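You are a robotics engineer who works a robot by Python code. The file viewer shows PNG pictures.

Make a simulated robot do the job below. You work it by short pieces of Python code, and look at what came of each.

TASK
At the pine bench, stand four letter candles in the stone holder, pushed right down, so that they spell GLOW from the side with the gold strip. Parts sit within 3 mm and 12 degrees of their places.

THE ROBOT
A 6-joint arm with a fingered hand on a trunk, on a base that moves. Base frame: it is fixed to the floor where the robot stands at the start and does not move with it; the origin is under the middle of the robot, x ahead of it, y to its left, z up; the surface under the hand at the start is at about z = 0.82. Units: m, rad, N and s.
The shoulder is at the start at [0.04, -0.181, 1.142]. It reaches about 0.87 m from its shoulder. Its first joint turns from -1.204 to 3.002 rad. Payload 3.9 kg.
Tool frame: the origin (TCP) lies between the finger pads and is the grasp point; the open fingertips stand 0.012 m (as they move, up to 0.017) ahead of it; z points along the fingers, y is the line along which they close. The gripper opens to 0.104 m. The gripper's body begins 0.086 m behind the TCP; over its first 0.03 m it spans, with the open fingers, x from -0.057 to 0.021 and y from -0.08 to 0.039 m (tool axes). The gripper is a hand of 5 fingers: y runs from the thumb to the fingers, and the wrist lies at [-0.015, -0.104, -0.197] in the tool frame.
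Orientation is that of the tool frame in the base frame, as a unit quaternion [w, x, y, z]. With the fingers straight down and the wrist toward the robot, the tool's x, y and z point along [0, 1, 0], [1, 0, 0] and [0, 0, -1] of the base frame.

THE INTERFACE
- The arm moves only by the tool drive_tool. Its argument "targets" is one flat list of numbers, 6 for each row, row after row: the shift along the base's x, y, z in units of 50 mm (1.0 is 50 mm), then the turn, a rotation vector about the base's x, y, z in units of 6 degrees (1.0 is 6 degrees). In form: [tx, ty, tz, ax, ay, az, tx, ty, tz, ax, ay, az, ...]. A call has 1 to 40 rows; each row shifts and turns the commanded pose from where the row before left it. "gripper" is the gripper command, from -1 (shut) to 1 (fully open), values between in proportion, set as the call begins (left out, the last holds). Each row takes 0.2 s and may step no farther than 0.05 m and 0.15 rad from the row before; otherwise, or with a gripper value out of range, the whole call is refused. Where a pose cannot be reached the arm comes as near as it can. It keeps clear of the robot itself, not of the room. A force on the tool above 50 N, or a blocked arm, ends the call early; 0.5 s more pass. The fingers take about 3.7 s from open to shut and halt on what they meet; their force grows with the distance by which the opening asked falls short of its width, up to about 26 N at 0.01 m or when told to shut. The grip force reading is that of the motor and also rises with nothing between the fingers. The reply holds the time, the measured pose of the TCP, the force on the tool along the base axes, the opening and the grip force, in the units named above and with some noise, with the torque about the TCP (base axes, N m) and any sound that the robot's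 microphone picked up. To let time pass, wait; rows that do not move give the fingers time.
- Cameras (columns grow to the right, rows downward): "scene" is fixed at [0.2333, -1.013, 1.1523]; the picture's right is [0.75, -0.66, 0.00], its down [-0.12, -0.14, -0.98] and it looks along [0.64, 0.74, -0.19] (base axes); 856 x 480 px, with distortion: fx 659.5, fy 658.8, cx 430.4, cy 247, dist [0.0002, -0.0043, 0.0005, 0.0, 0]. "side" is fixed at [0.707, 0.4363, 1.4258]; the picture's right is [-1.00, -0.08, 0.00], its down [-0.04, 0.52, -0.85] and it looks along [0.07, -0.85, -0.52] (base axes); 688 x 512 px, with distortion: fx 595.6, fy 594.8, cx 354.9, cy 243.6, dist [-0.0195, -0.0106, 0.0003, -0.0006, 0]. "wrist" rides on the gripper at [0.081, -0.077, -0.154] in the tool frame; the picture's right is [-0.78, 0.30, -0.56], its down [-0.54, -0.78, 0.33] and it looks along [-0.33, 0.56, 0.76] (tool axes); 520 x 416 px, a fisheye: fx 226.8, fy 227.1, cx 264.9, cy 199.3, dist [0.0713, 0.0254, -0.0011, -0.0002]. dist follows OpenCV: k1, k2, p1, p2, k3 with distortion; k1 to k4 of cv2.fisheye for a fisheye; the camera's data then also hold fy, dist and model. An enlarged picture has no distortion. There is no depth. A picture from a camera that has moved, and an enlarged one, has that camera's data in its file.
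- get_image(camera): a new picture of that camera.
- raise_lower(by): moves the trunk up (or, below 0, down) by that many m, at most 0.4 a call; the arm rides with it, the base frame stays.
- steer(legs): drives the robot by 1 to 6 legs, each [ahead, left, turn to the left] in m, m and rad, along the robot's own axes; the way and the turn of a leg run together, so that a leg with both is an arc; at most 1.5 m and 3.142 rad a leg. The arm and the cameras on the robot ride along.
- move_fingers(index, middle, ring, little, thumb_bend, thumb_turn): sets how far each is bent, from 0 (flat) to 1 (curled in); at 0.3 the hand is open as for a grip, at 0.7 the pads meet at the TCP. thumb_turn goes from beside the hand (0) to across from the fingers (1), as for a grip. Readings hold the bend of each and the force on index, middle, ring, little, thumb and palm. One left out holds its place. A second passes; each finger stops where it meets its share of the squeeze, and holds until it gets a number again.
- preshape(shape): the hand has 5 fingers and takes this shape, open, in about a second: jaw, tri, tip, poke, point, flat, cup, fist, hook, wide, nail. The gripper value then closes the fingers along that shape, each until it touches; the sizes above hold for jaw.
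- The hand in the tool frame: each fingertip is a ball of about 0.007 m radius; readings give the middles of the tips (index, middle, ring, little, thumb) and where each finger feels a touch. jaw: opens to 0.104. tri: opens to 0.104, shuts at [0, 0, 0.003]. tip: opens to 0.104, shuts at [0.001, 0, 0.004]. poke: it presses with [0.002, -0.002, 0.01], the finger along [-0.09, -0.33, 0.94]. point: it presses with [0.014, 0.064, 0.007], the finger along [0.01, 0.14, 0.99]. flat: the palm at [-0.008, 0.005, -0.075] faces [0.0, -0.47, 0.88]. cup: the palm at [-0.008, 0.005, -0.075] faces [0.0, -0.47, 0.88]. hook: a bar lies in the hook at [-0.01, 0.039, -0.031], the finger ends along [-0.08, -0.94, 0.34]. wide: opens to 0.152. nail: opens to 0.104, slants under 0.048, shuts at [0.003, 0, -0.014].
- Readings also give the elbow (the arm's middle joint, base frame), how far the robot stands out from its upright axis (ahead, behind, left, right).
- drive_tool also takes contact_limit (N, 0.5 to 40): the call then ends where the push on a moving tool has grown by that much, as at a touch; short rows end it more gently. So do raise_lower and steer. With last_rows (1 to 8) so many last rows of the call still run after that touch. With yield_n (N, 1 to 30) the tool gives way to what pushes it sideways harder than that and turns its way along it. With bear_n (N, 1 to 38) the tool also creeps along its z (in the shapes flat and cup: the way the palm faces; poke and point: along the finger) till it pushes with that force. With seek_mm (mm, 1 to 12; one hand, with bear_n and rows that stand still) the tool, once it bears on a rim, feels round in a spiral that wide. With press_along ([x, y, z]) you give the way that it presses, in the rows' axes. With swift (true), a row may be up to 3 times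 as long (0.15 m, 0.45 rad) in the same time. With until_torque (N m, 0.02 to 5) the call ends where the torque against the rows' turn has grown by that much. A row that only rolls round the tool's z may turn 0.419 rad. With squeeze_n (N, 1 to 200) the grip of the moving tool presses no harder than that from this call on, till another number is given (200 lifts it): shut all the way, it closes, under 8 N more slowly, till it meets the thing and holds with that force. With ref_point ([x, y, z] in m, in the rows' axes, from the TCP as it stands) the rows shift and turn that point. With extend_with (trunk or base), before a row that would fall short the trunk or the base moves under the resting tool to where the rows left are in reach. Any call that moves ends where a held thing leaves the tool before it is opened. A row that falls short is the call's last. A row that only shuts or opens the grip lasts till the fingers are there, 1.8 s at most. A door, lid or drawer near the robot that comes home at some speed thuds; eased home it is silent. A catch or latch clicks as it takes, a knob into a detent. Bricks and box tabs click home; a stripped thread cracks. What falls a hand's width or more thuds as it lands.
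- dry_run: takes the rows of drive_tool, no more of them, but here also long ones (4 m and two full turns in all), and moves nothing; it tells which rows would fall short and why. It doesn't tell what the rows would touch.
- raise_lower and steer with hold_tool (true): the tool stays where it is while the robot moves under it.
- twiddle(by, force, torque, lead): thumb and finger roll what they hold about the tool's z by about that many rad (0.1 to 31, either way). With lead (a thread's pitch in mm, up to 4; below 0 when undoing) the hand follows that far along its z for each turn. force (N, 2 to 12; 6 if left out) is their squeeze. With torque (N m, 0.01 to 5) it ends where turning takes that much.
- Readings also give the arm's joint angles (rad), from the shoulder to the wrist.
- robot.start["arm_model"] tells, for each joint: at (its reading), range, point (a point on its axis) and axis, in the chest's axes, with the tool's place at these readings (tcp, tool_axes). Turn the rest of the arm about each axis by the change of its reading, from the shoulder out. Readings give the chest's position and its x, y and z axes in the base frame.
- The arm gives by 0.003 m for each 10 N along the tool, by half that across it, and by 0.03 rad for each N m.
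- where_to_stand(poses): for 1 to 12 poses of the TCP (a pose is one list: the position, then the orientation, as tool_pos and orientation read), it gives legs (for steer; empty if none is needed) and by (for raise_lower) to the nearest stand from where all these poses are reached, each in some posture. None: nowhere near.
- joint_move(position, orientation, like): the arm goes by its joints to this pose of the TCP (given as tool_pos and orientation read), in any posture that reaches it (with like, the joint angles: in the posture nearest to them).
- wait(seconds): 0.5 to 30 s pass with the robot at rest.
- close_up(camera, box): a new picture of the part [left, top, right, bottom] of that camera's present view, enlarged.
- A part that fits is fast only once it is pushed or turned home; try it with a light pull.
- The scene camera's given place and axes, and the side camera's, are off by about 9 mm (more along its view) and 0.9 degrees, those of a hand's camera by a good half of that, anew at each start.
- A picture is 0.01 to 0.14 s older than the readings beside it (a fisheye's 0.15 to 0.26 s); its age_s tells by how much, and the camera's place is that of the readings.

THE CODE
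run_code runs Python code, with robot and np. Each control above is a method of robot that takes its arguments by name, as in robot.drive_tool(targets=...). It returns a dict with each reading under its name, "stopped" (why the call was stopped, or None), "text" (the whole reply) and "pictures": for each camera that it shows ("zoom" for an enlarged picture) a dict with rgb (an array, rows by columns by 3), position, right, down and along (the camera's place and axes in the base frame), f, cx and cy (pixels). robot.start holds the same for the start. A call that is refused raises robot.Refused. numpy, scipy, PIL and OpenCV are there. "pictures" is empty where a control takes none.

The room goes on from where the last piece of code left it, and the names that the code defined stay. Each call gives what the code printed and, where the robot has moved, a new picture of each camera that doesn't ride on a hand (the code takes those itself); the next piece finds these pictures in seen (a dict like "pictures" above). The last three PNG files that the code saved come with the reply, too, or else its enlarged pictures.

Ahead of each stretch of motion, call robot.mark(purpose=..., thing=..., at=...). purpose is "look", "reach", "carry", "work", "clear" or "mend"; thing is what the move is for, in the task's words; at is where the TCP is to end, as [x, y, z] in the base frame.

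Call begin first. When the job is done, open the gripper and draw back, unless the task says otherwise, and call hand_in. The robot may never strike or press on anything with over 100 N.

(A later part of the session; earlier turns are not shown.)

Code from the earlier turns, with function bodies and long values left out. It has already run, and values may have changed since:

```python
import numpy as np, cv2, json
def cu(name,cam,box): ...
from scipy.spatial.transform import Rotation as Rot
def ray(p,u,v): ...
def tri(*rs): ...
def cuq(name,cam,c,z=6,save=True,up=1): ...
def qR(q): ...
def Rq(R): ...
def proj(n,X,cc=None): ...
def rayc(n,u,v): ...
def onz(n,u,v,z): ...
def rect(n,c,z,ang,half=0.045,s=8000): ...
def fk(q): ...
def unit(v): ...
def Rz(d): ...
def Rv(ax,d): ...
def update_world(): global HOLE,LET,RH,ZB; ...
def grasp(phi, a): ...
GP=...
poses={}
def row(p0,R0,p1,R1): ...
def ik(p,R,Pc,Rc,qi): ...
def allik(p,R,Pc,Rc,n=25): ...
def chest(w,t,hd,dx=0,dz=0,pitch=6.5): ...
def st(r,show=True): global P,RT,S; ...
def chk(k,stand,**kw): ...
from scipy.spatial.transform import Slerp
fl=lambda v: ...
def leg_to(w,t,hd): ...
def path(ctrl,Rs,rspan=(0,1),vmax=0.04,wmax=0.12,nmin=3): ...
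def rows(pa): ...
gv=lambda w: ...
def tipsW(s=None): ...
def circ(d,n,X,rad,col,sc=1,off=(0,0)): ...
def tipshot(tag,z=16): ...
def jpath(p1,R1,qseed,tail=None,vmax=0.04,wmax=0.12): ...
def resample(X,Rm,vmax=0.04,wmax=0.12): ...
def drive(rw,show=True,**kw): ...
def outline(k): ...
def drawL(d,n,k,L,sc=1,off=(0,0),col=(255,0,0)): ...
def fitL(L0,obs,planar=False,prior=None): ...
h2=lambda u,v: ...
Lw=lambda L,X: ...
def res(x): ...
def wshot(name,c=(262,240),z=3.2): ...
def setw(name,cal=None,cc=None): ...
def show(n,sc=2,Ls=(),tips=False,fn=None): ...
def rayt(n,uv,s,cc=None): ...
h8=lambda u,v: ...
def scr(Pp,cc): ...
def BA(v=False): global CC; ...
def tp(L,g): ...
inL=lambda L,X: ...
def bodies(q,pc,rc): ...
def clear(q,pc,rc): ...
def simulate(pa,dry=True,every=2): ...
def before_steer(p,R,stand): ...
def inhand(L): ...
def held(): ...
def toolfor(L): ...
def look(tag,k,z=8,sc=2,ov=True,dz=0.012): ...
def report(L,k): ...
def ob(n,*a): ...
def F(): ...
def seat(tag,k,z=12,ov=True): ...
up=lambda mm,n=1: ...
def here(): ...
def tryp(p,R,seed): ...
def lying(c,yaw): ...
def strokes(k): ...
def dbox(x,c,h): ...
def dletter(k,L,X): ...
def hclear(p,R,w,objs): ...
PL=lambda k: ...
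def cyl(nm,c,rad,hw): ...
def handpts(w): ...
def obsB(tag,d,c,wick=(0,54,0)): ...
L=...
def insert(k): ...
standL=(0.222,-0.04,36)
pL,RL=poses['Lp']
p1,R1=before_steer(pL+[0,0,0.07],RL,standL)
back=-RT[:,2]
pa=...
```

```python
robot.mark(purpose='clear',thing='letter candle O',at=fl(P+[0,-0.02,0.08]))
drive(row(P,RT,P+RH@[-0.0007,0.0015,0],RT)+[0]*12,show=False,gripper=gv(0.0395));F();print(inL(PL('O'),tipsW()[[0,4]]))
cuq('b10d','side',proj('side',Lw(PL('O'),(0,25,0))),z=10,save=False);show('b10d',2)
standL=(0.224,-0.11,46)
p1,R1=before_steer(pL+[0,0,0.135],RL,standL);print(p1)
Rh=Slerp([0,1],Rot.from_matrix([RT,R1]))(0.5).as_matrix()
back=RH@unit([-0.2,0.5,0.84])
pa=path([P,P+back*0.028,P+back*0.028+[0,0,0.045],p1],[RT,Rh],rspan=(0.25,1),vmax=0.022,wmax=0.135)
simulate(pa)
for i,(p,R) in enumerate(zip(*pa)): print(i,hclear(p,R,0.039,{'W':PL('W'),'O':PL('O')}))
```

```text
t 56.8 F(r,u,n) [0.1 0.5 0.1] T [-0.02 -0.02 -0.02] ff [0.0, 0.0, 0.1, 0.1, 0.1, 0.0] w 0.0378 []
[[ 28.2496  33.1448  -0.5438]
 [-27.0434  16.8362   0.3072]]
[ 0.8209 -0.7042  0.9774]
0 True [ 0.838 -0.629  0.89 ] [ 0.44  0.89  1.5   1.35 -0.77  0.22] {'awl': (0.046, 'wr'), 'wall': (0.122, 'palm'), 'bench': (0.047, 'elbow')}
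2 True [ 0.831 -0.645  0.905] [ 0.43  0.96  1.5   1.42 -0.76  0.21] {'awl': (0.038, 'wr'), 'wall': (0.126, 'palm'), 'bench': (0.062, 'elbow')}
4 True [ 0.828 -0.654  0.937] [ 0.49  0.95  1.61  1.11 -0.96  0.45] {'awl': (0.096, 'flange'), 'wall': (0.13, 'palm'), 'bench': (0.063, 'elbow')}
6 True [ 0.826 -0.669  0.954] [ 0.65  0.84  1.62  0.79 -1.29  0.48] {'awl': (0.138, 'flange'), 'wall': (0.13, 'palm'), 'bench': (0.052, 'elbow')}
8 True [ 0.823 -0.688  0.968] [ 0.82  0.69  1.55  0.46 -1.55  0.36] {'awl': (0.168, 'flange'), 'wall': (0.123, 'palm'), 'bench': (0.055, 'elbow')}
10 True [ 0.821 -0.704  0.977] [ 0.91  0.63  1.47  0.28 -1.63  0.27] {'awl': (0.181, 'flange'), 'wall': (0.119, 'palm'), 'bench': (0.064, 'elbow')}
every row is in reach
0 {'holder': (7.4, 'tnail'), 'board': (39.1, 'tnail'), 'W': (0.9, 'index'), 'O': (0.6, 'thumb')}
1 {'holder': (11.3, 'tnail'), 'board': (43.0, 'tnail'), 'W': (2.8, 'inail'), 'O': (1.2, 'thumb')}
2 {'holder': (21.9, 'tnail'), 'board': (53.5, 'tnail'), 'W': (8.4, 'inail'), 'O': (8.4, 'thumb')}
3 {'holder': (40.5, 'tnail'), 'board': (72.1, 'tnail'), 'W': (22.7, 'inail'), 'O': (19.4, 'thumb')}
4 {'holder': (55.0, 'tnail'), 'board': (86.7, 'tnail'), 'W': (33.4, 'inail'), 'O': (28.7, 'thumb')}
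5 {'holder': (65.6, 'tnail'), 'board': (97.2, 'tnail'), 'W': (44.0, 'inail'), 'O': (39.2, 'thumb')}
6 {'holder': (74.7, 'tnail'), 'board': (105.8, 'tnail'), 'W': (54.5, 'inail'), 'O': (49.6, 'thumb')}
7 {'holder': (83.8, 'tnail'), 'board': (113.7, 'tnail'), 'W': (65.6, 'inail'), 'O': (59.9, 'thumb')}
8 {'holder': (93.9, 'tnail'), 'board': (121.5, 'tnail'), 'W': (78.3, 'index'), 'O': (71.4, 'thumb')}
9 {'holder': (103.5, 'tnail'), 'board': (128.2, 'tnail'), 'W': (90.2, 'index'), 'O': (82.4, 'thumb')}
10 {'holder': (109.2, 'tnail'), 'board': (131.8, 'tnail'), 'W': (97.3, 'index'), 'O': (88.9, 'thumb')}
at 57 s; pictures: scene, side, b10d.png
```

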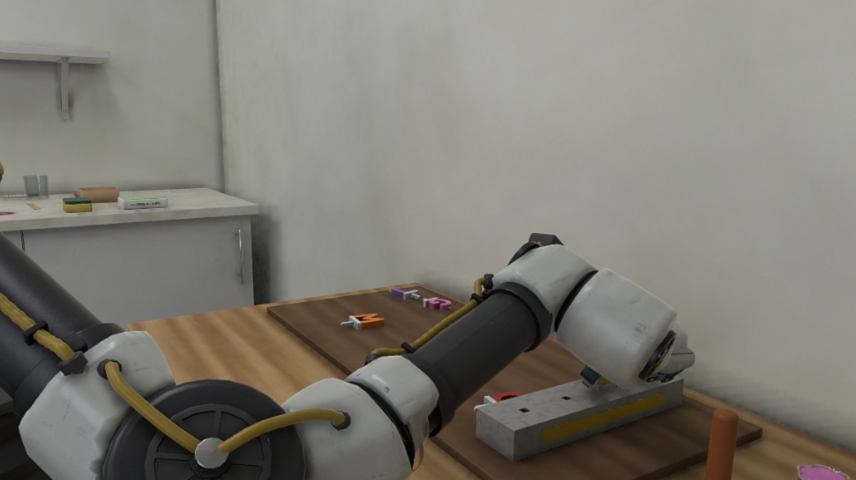

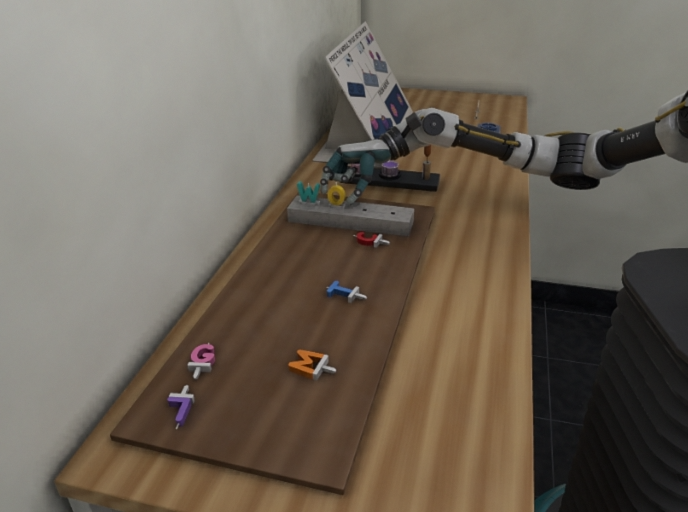

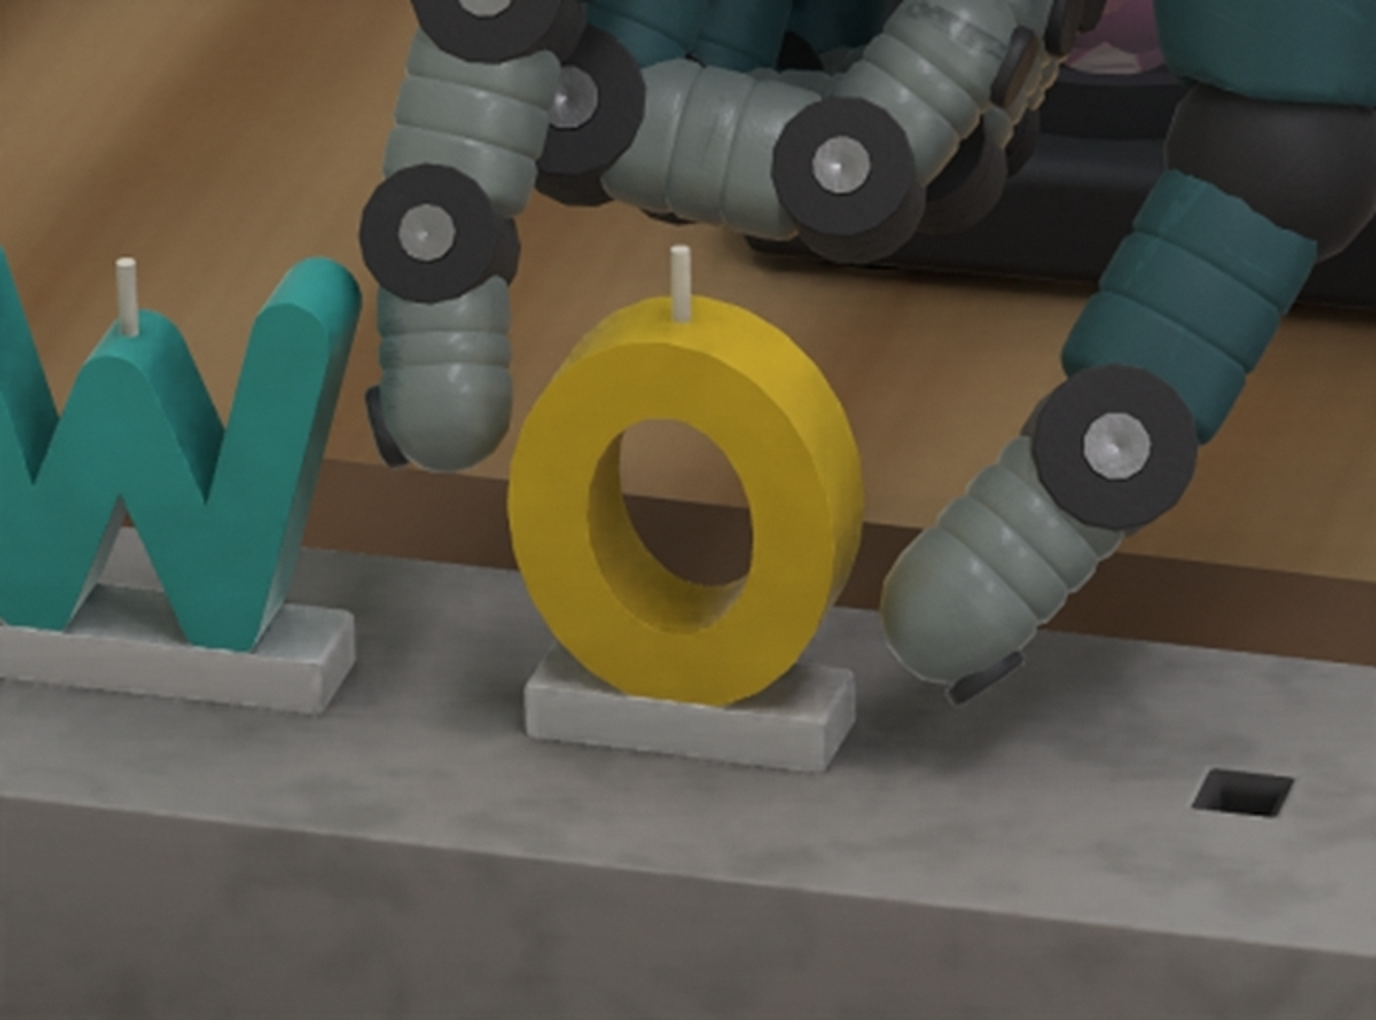

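```python
r=drive(rows(pa),show=False);F()
robot.mark(purpose='reach',thing='letter candle L',at=fl(pL))
if not r['stopped']:
    st(robot.steer(legs=leg_to(*standL)))
cuq('d1d','side',(192,385),z=5.5,save=False);show('d1d',2,[('L',LET['L']),('G',LET['G'])],True)
cuq('d1c','scene',(421,290),z=8,save=False);show('d1c',2,[('L',LET['L']),('G',LET['G'])],True)
pa=path([P,pL+[0,0,0.07],pL+[0,0,0.018]],[RT,RL],rspan=(0,0.9),vmax=0.025,wmax=0.135)
simulate(pa)
```

```text
t 59.4 F(r,u,n) [ 0.1 -0.9 -0. ] T [-0.01 -0.04  0.  ] ff [0.0, 0.1, 0.0, 0.0, 0.0, 0.0] w 0.0357 []
t: 62.0
tool_pos: [0.9779, -0.0863, 0.9784]
orientation: [0.035, 0.582, 0.812, 0.013]
contact_force: [0.2, 0.6, 0.3]
ft_torque: [0.01, 0.03, -0.02]
grip_width: 0.0357
grip_force: 0.0
shape: tip
bend: [0.54, 0.93, 0.95, 0.96, 0.56, 1.0]
finger forces: [0.0, 0.1, 0.0, 0.0, 0.1, 0.2]
fingertips: [[0.0, 0.0269, 0.0045], [-0.0081, -0.0042, -0.0472], [-0.0258, -0.0068, -0.0551], [-0.0369, -0.0076, -0.0619], [-0.0002, -0.0282, 0.0026]]
joint angles: [0.908, 0.623, 0.0, 1.496, 0.283, -1.644, 0.278]
elbow: [0.6461, -0.2289, 0.9713]
trunk travel left (down, up): [-0.251, 0.206]
robot x, y, heading: [0.2007, -0.1485, 0.805]
stands out: [0.634, 0.308, 0.284, 0.575]
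chest position: [0.2053, -0.151, 1.1461]
chest axes: [[0.69, 0.7147, -0.1144], [-0.7192, 0.6948, 0.0033], [0.0819, 0.08, 0.9934]]
0 True [ 0.978 -0.086  0.978] [ 0.9   0.63  1.48  0.29 -1.63  0.28] {'awl': (0.508, 'elbow'), 'wall': (0.057, 'palm'), 'bench': (0.064, 'elbow')}
2 True [ 0.978 -0.086  0.956] [ 0.91  0.54  1.42  0.08 -1.63  0.22] {'awl': (0.535, 'elbow'), 'wall': (0.061, 'palm'), 'bench': (0.056, 'elbow')}
4 True [ 0.979 -0.086  0.928] [ 0.95  0.39  1.24 -0.28 -1.59  0.17] {'awl': (0.581, 'elbow'), 'wall': (0.066, 'palm'), 'bench': (0.052, 'elbow')}
6 True [ 0.979 -0.086  0.902] [ 0.99  0.29  0.99 -0.6  -1.52  0.22] {'awl': (0.608, 'upper'), 'wall': (0.07, 'palm'), 'bench': (0.057, 'elbow')}
8 True [ 0.979 -0.086  0.869] [ 1.05  0.23  0.69 -0.83 -1.45  0.36] {'awl': (0.614, 'upper'), 'wall': (0.072, 'palm'), 'bench': (0.064, 'cam')}
9 True [ 0.979 -0.086  0.86 ] [ 1.04  0.23  0.67 -0.83 -1.43  0.38] {'awl': (0.614, 'upper'), 'wall': (0.072, 'palm'), 'bench': (0.056, 'cam')}
every row is in reach
at 62 s; pictures: scene, side, d1d.png, d1c.png
```

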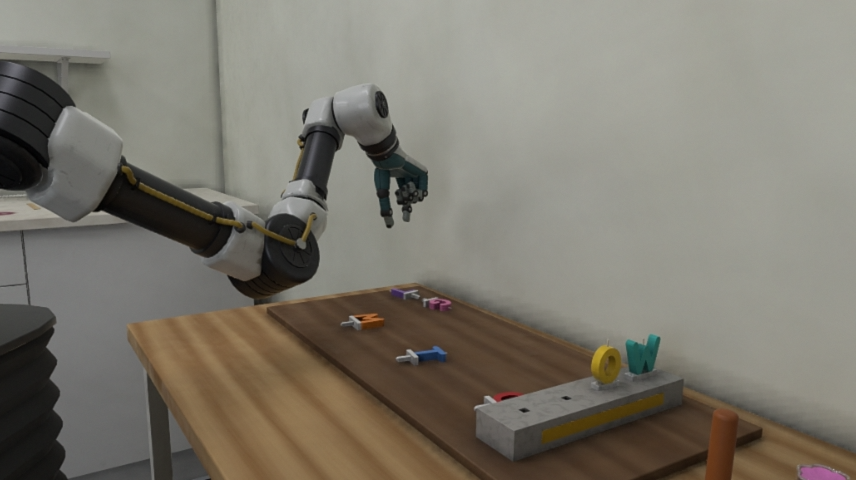

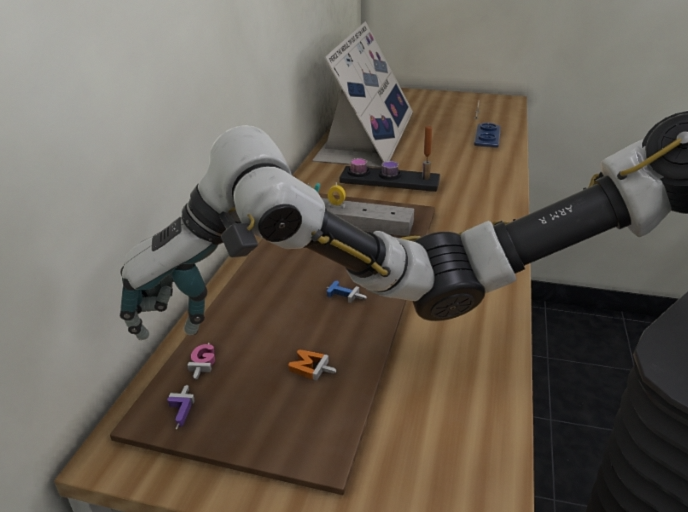

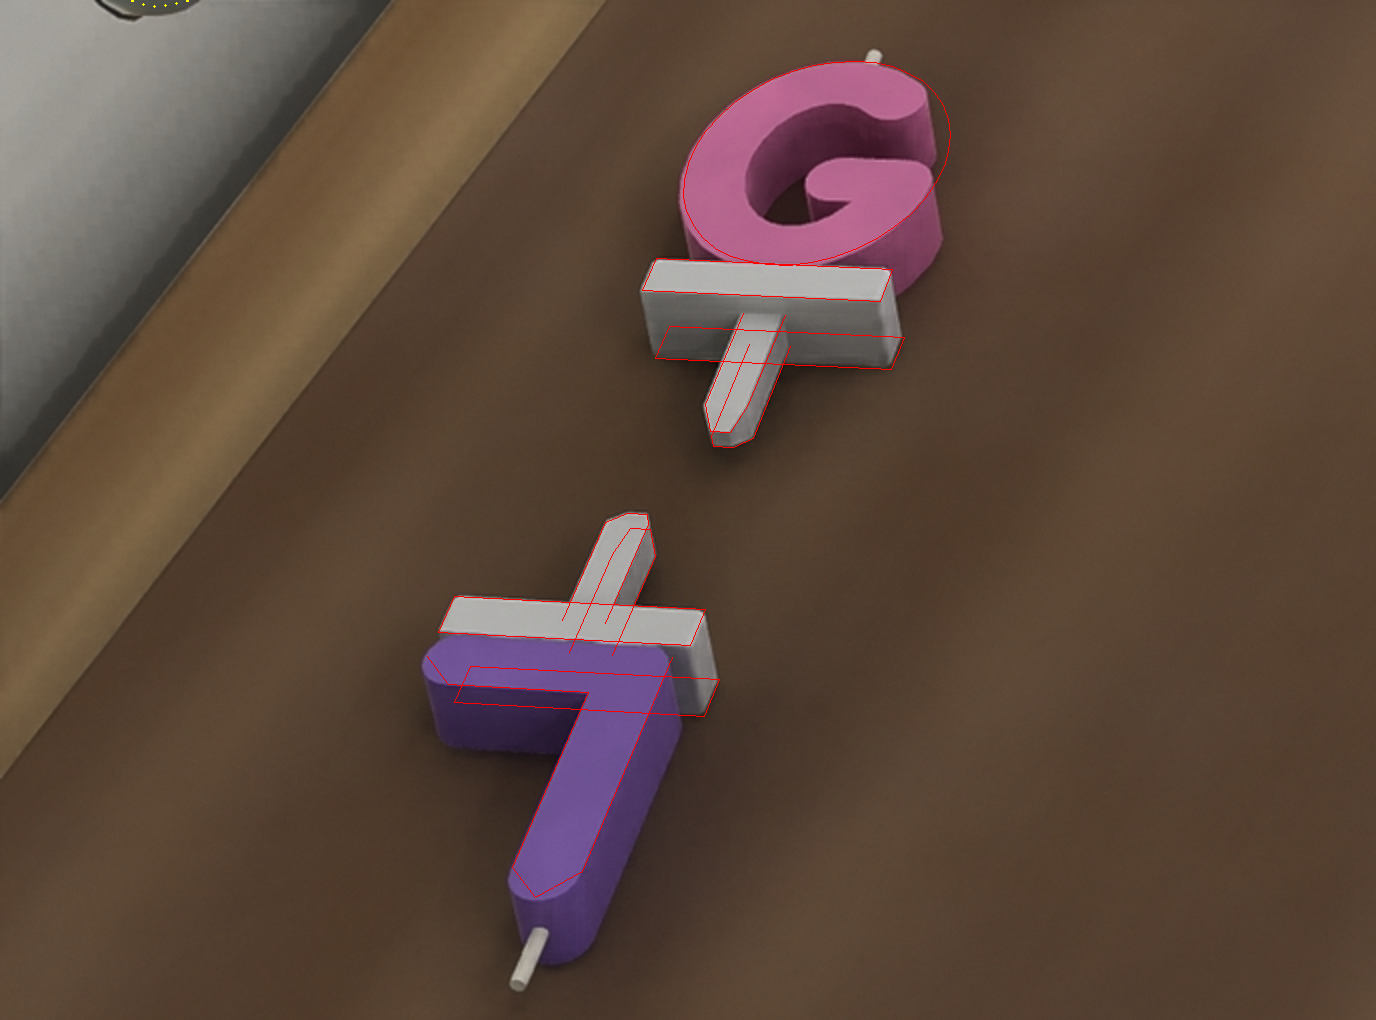

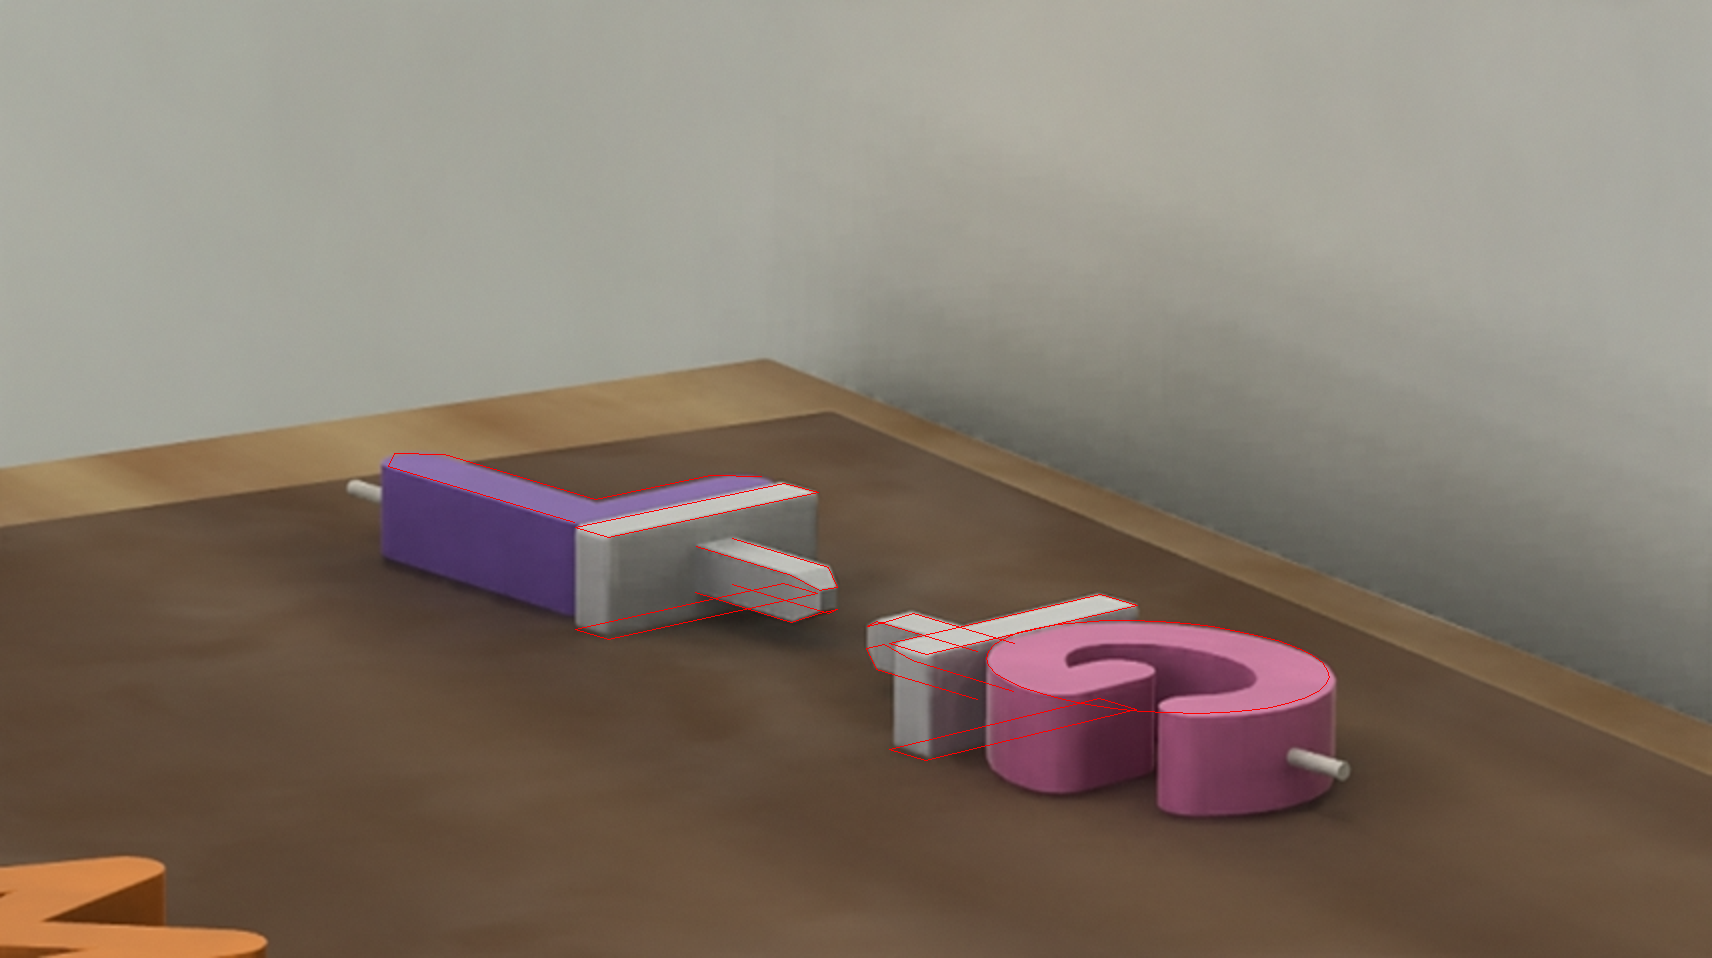

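```python
tipshot('t4',z=14)
drive(rows(pa)+[0]*6,show=False,gripper=gv(0.022));F()
print('err',(P-pa[0][-1])*1000,np.degrees(Rot.from_matrix(RT@RL.T).as_rotvec()),inL(LET['L'],tipsW()[[0,4]]),S['fingertips'])
cuq('d2c','scene',(405,285),z=9,save=False);show('d2c',2,[('L',LET['L'])],True)
wshot('d2w',c=(262,240),z=4);show('d2w',2,[('L',LET['L'])],True)
```

```text
t4_scene_4 off (0, 0) pred [428.3634 240.4119] px/mm 7.8
t4_scene_0 off (856, 0) pred [1283.8876  239.9469] px/mm 7.5
t4_side_4 off (0, 480) pred [347.1595 731.3584] px/mm 11.1
t4_side_0 off (856, 480) pred [1207.1971  730.4186] px/mm 11.0
t 64.3 F(r,u,n) [-0.8 -0.4 -0.2] T [ 0.01  0.01 -0.01] ff [0.1, 0.0, 0.0, 0.1, 0.1, 0.0] w 0.0216 []
err [ 0.9377 -0.056  -0.1281] [ 0.1237  0.116  -0.097 ] [[  7.9261  22.7019  20.2012]
 [-28.3699  23.9097  21.2465]] [[-0.0001, 0.0174, 0.0042], [-0.008, -0.0036, -0.0466], [-0.0258, -0.0068, -0.0551], [-0.036, -0.0081, -0.062], [0.0, -0.0189, 0.0027]]
at 64 s; pictures: scene, side, t4.png, d2c.png, d2w.png
```

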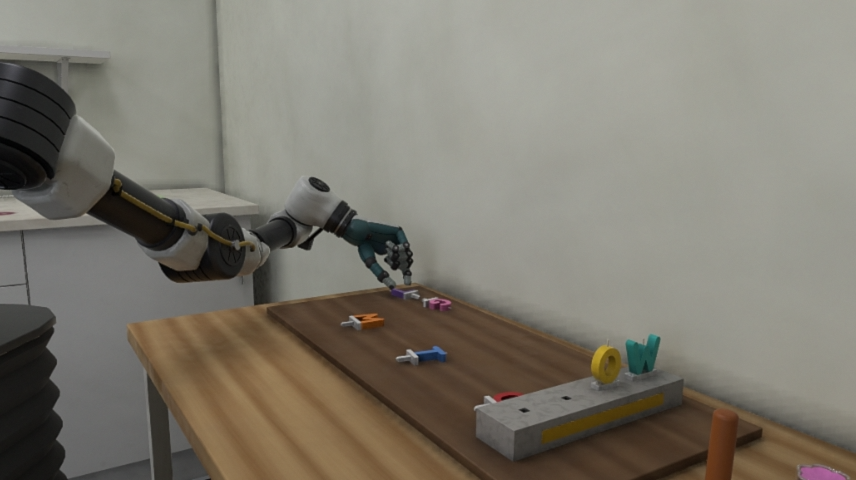

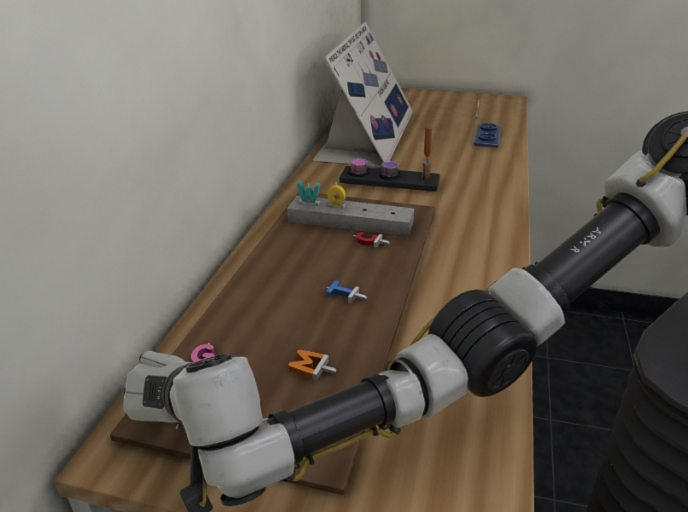

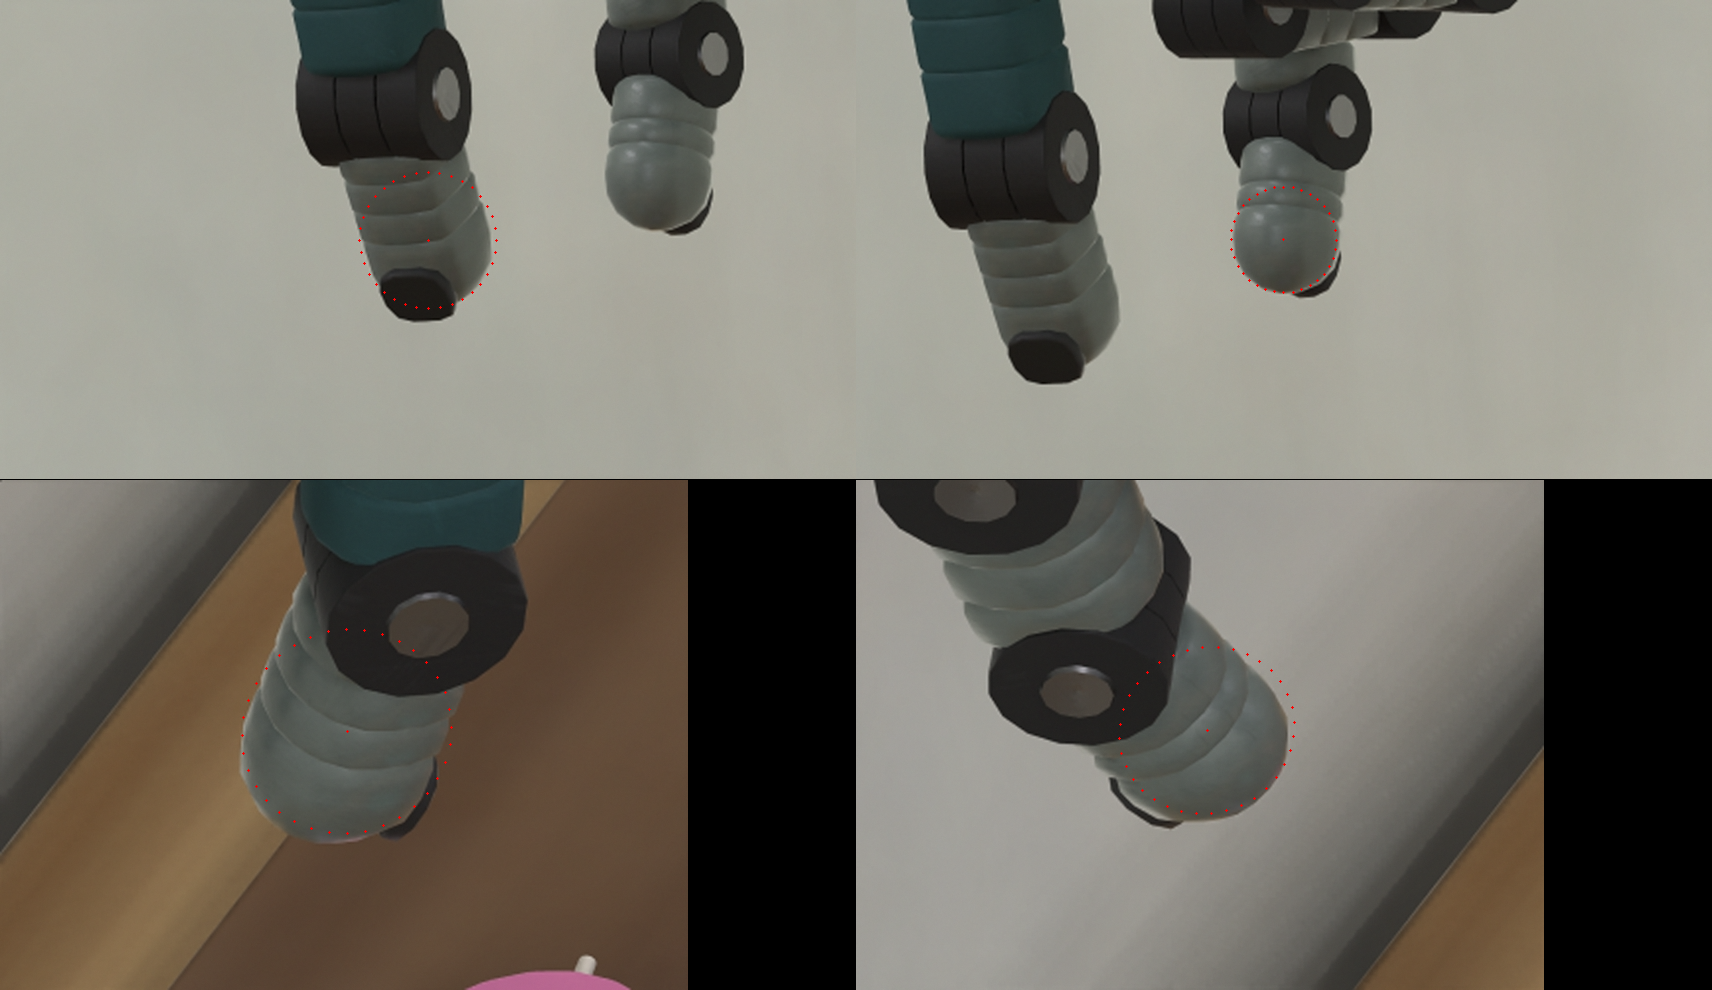

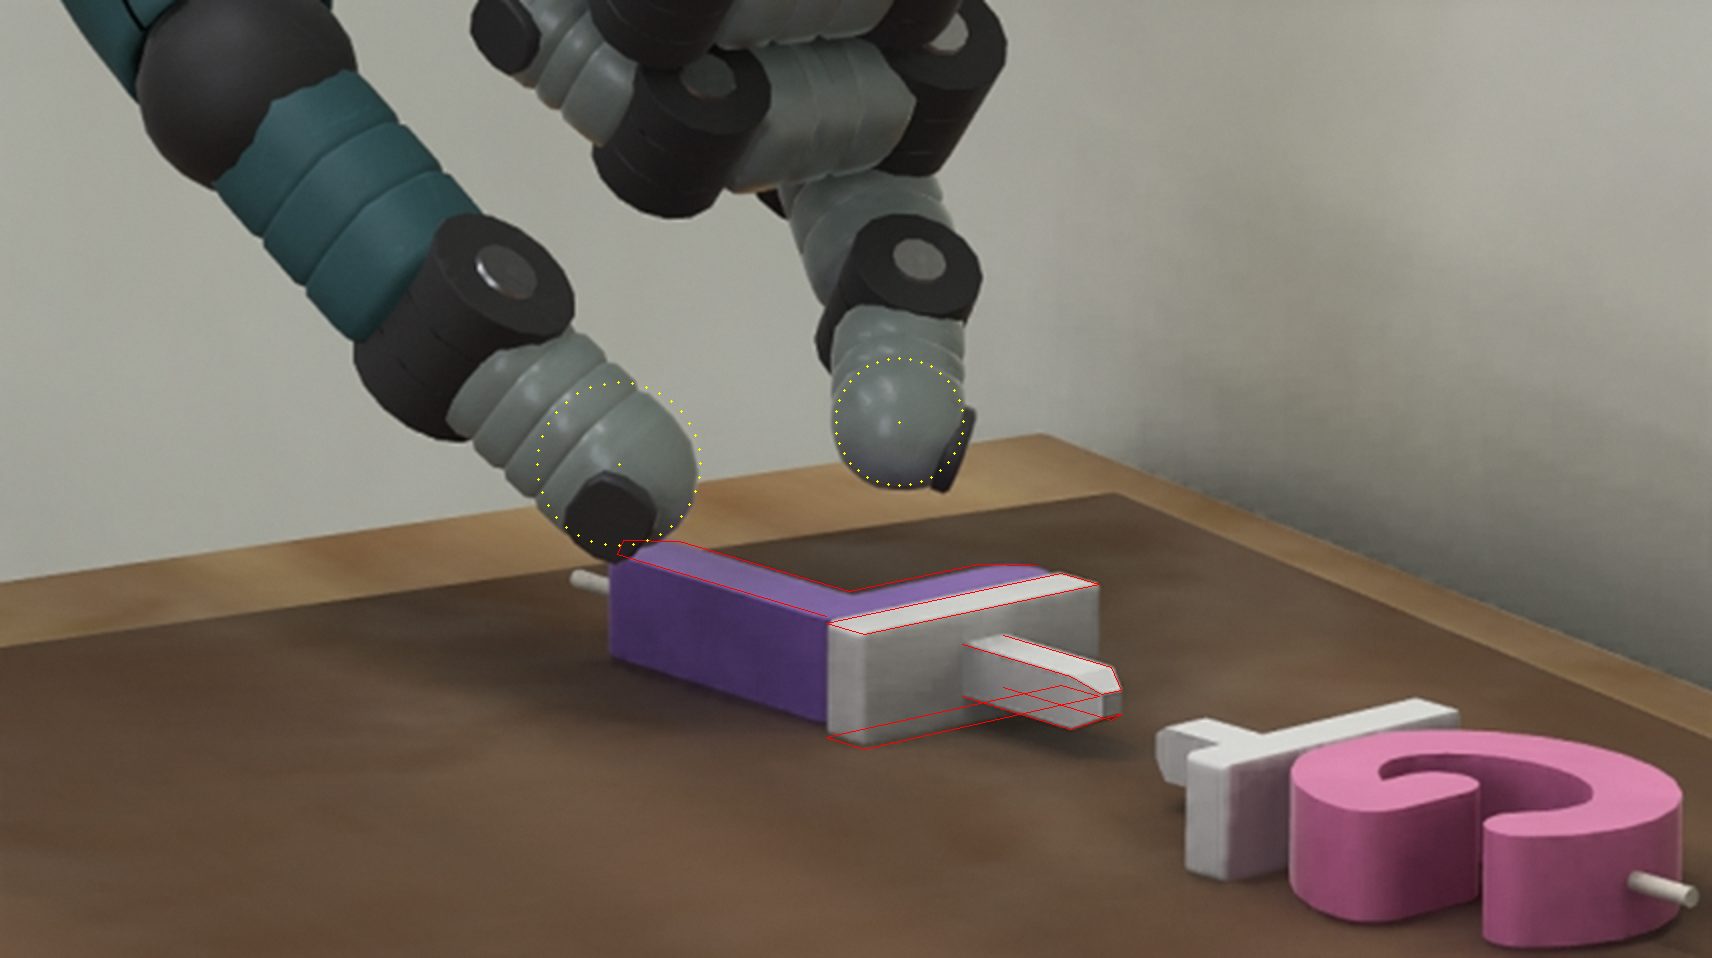

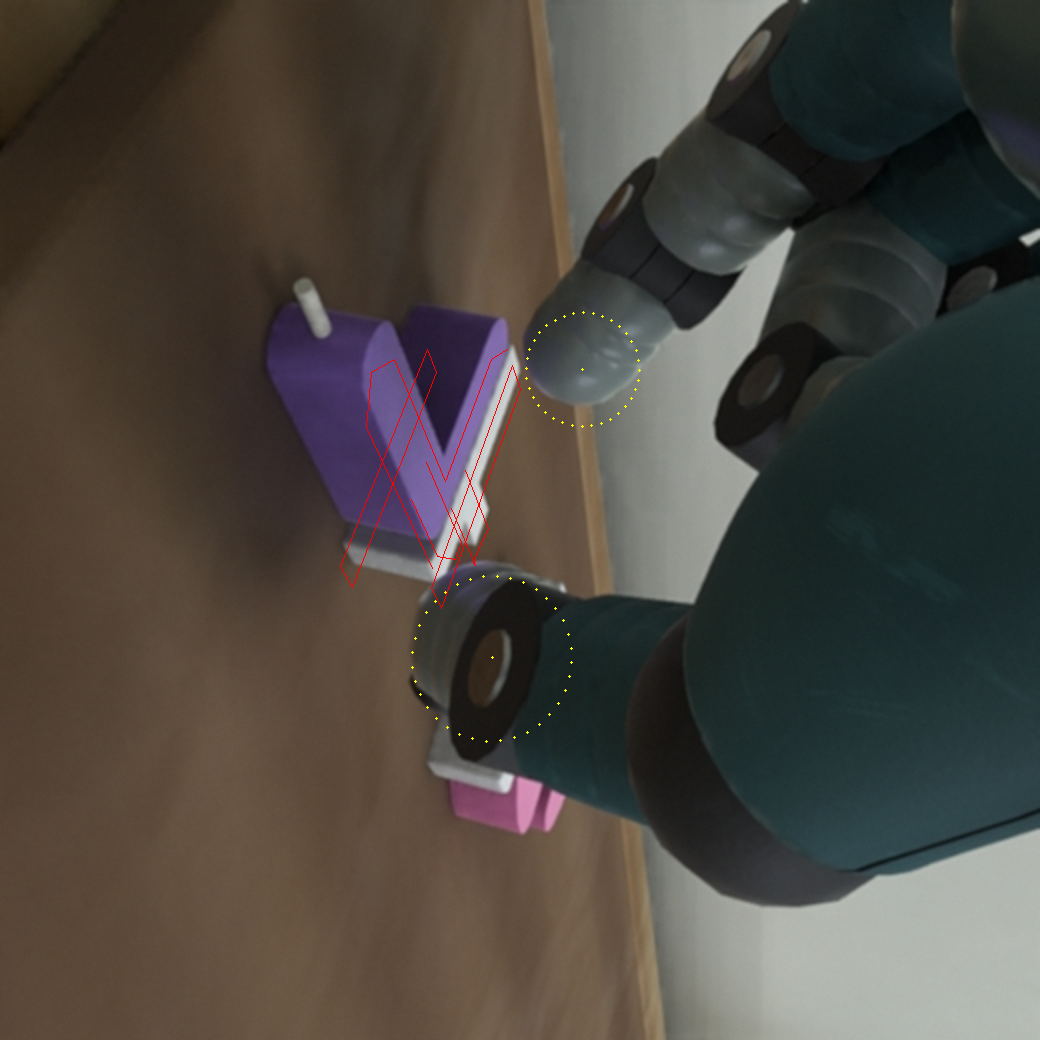

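```python
RL2=RL@Rv([1,0,0],-3)
tgt=P+LET['L'][1]@[0,0.0012,-0.0184]
pa=path([P,tgt+[0,0,0.008],tgt],[RT,RL2],rspan=(0,0.7),vmax=0.008)
drive(rows(pa)+[0]*6,show=False,contact_limit=3);F();T=inL(LET['L'],tipsW()[[0,4]]);print(T)
cuq('d3c','scene',(405,290),z=10,save=False);show('d3c',2,[('L',LET['L'])],True)
if T[:,2].max()<4.3 and not S['stopped']:
    drive([0]*6,gripper=-1,show=False);F();print(inL(LET['L'],tipsW()[[0,4]]),S['text'].split('touch:')[-1].split('\n')[0])
cuq('d4c','scene',(405,290),z=10,save=False);show('d4c',2,[('L',LET['L'])],True)
wshot('d4w',c=(262,240),z=4);show('d4w',2)
```

```text
t 65.9 F(r,u,n) [-0.4  2.1 -1.4] T [-0.02 -0.02 -0.12] ff [0.0, 0.0, 0.0, 0.0, 2.1, 0.1] w 0.0221 []
[[  9.5719  26.2028   4.0305]
 [-26.6443  24.2329   5.0517]]
at 66 s; pictures: scene, side, d3c.png, d4c.png, d4w.png
```

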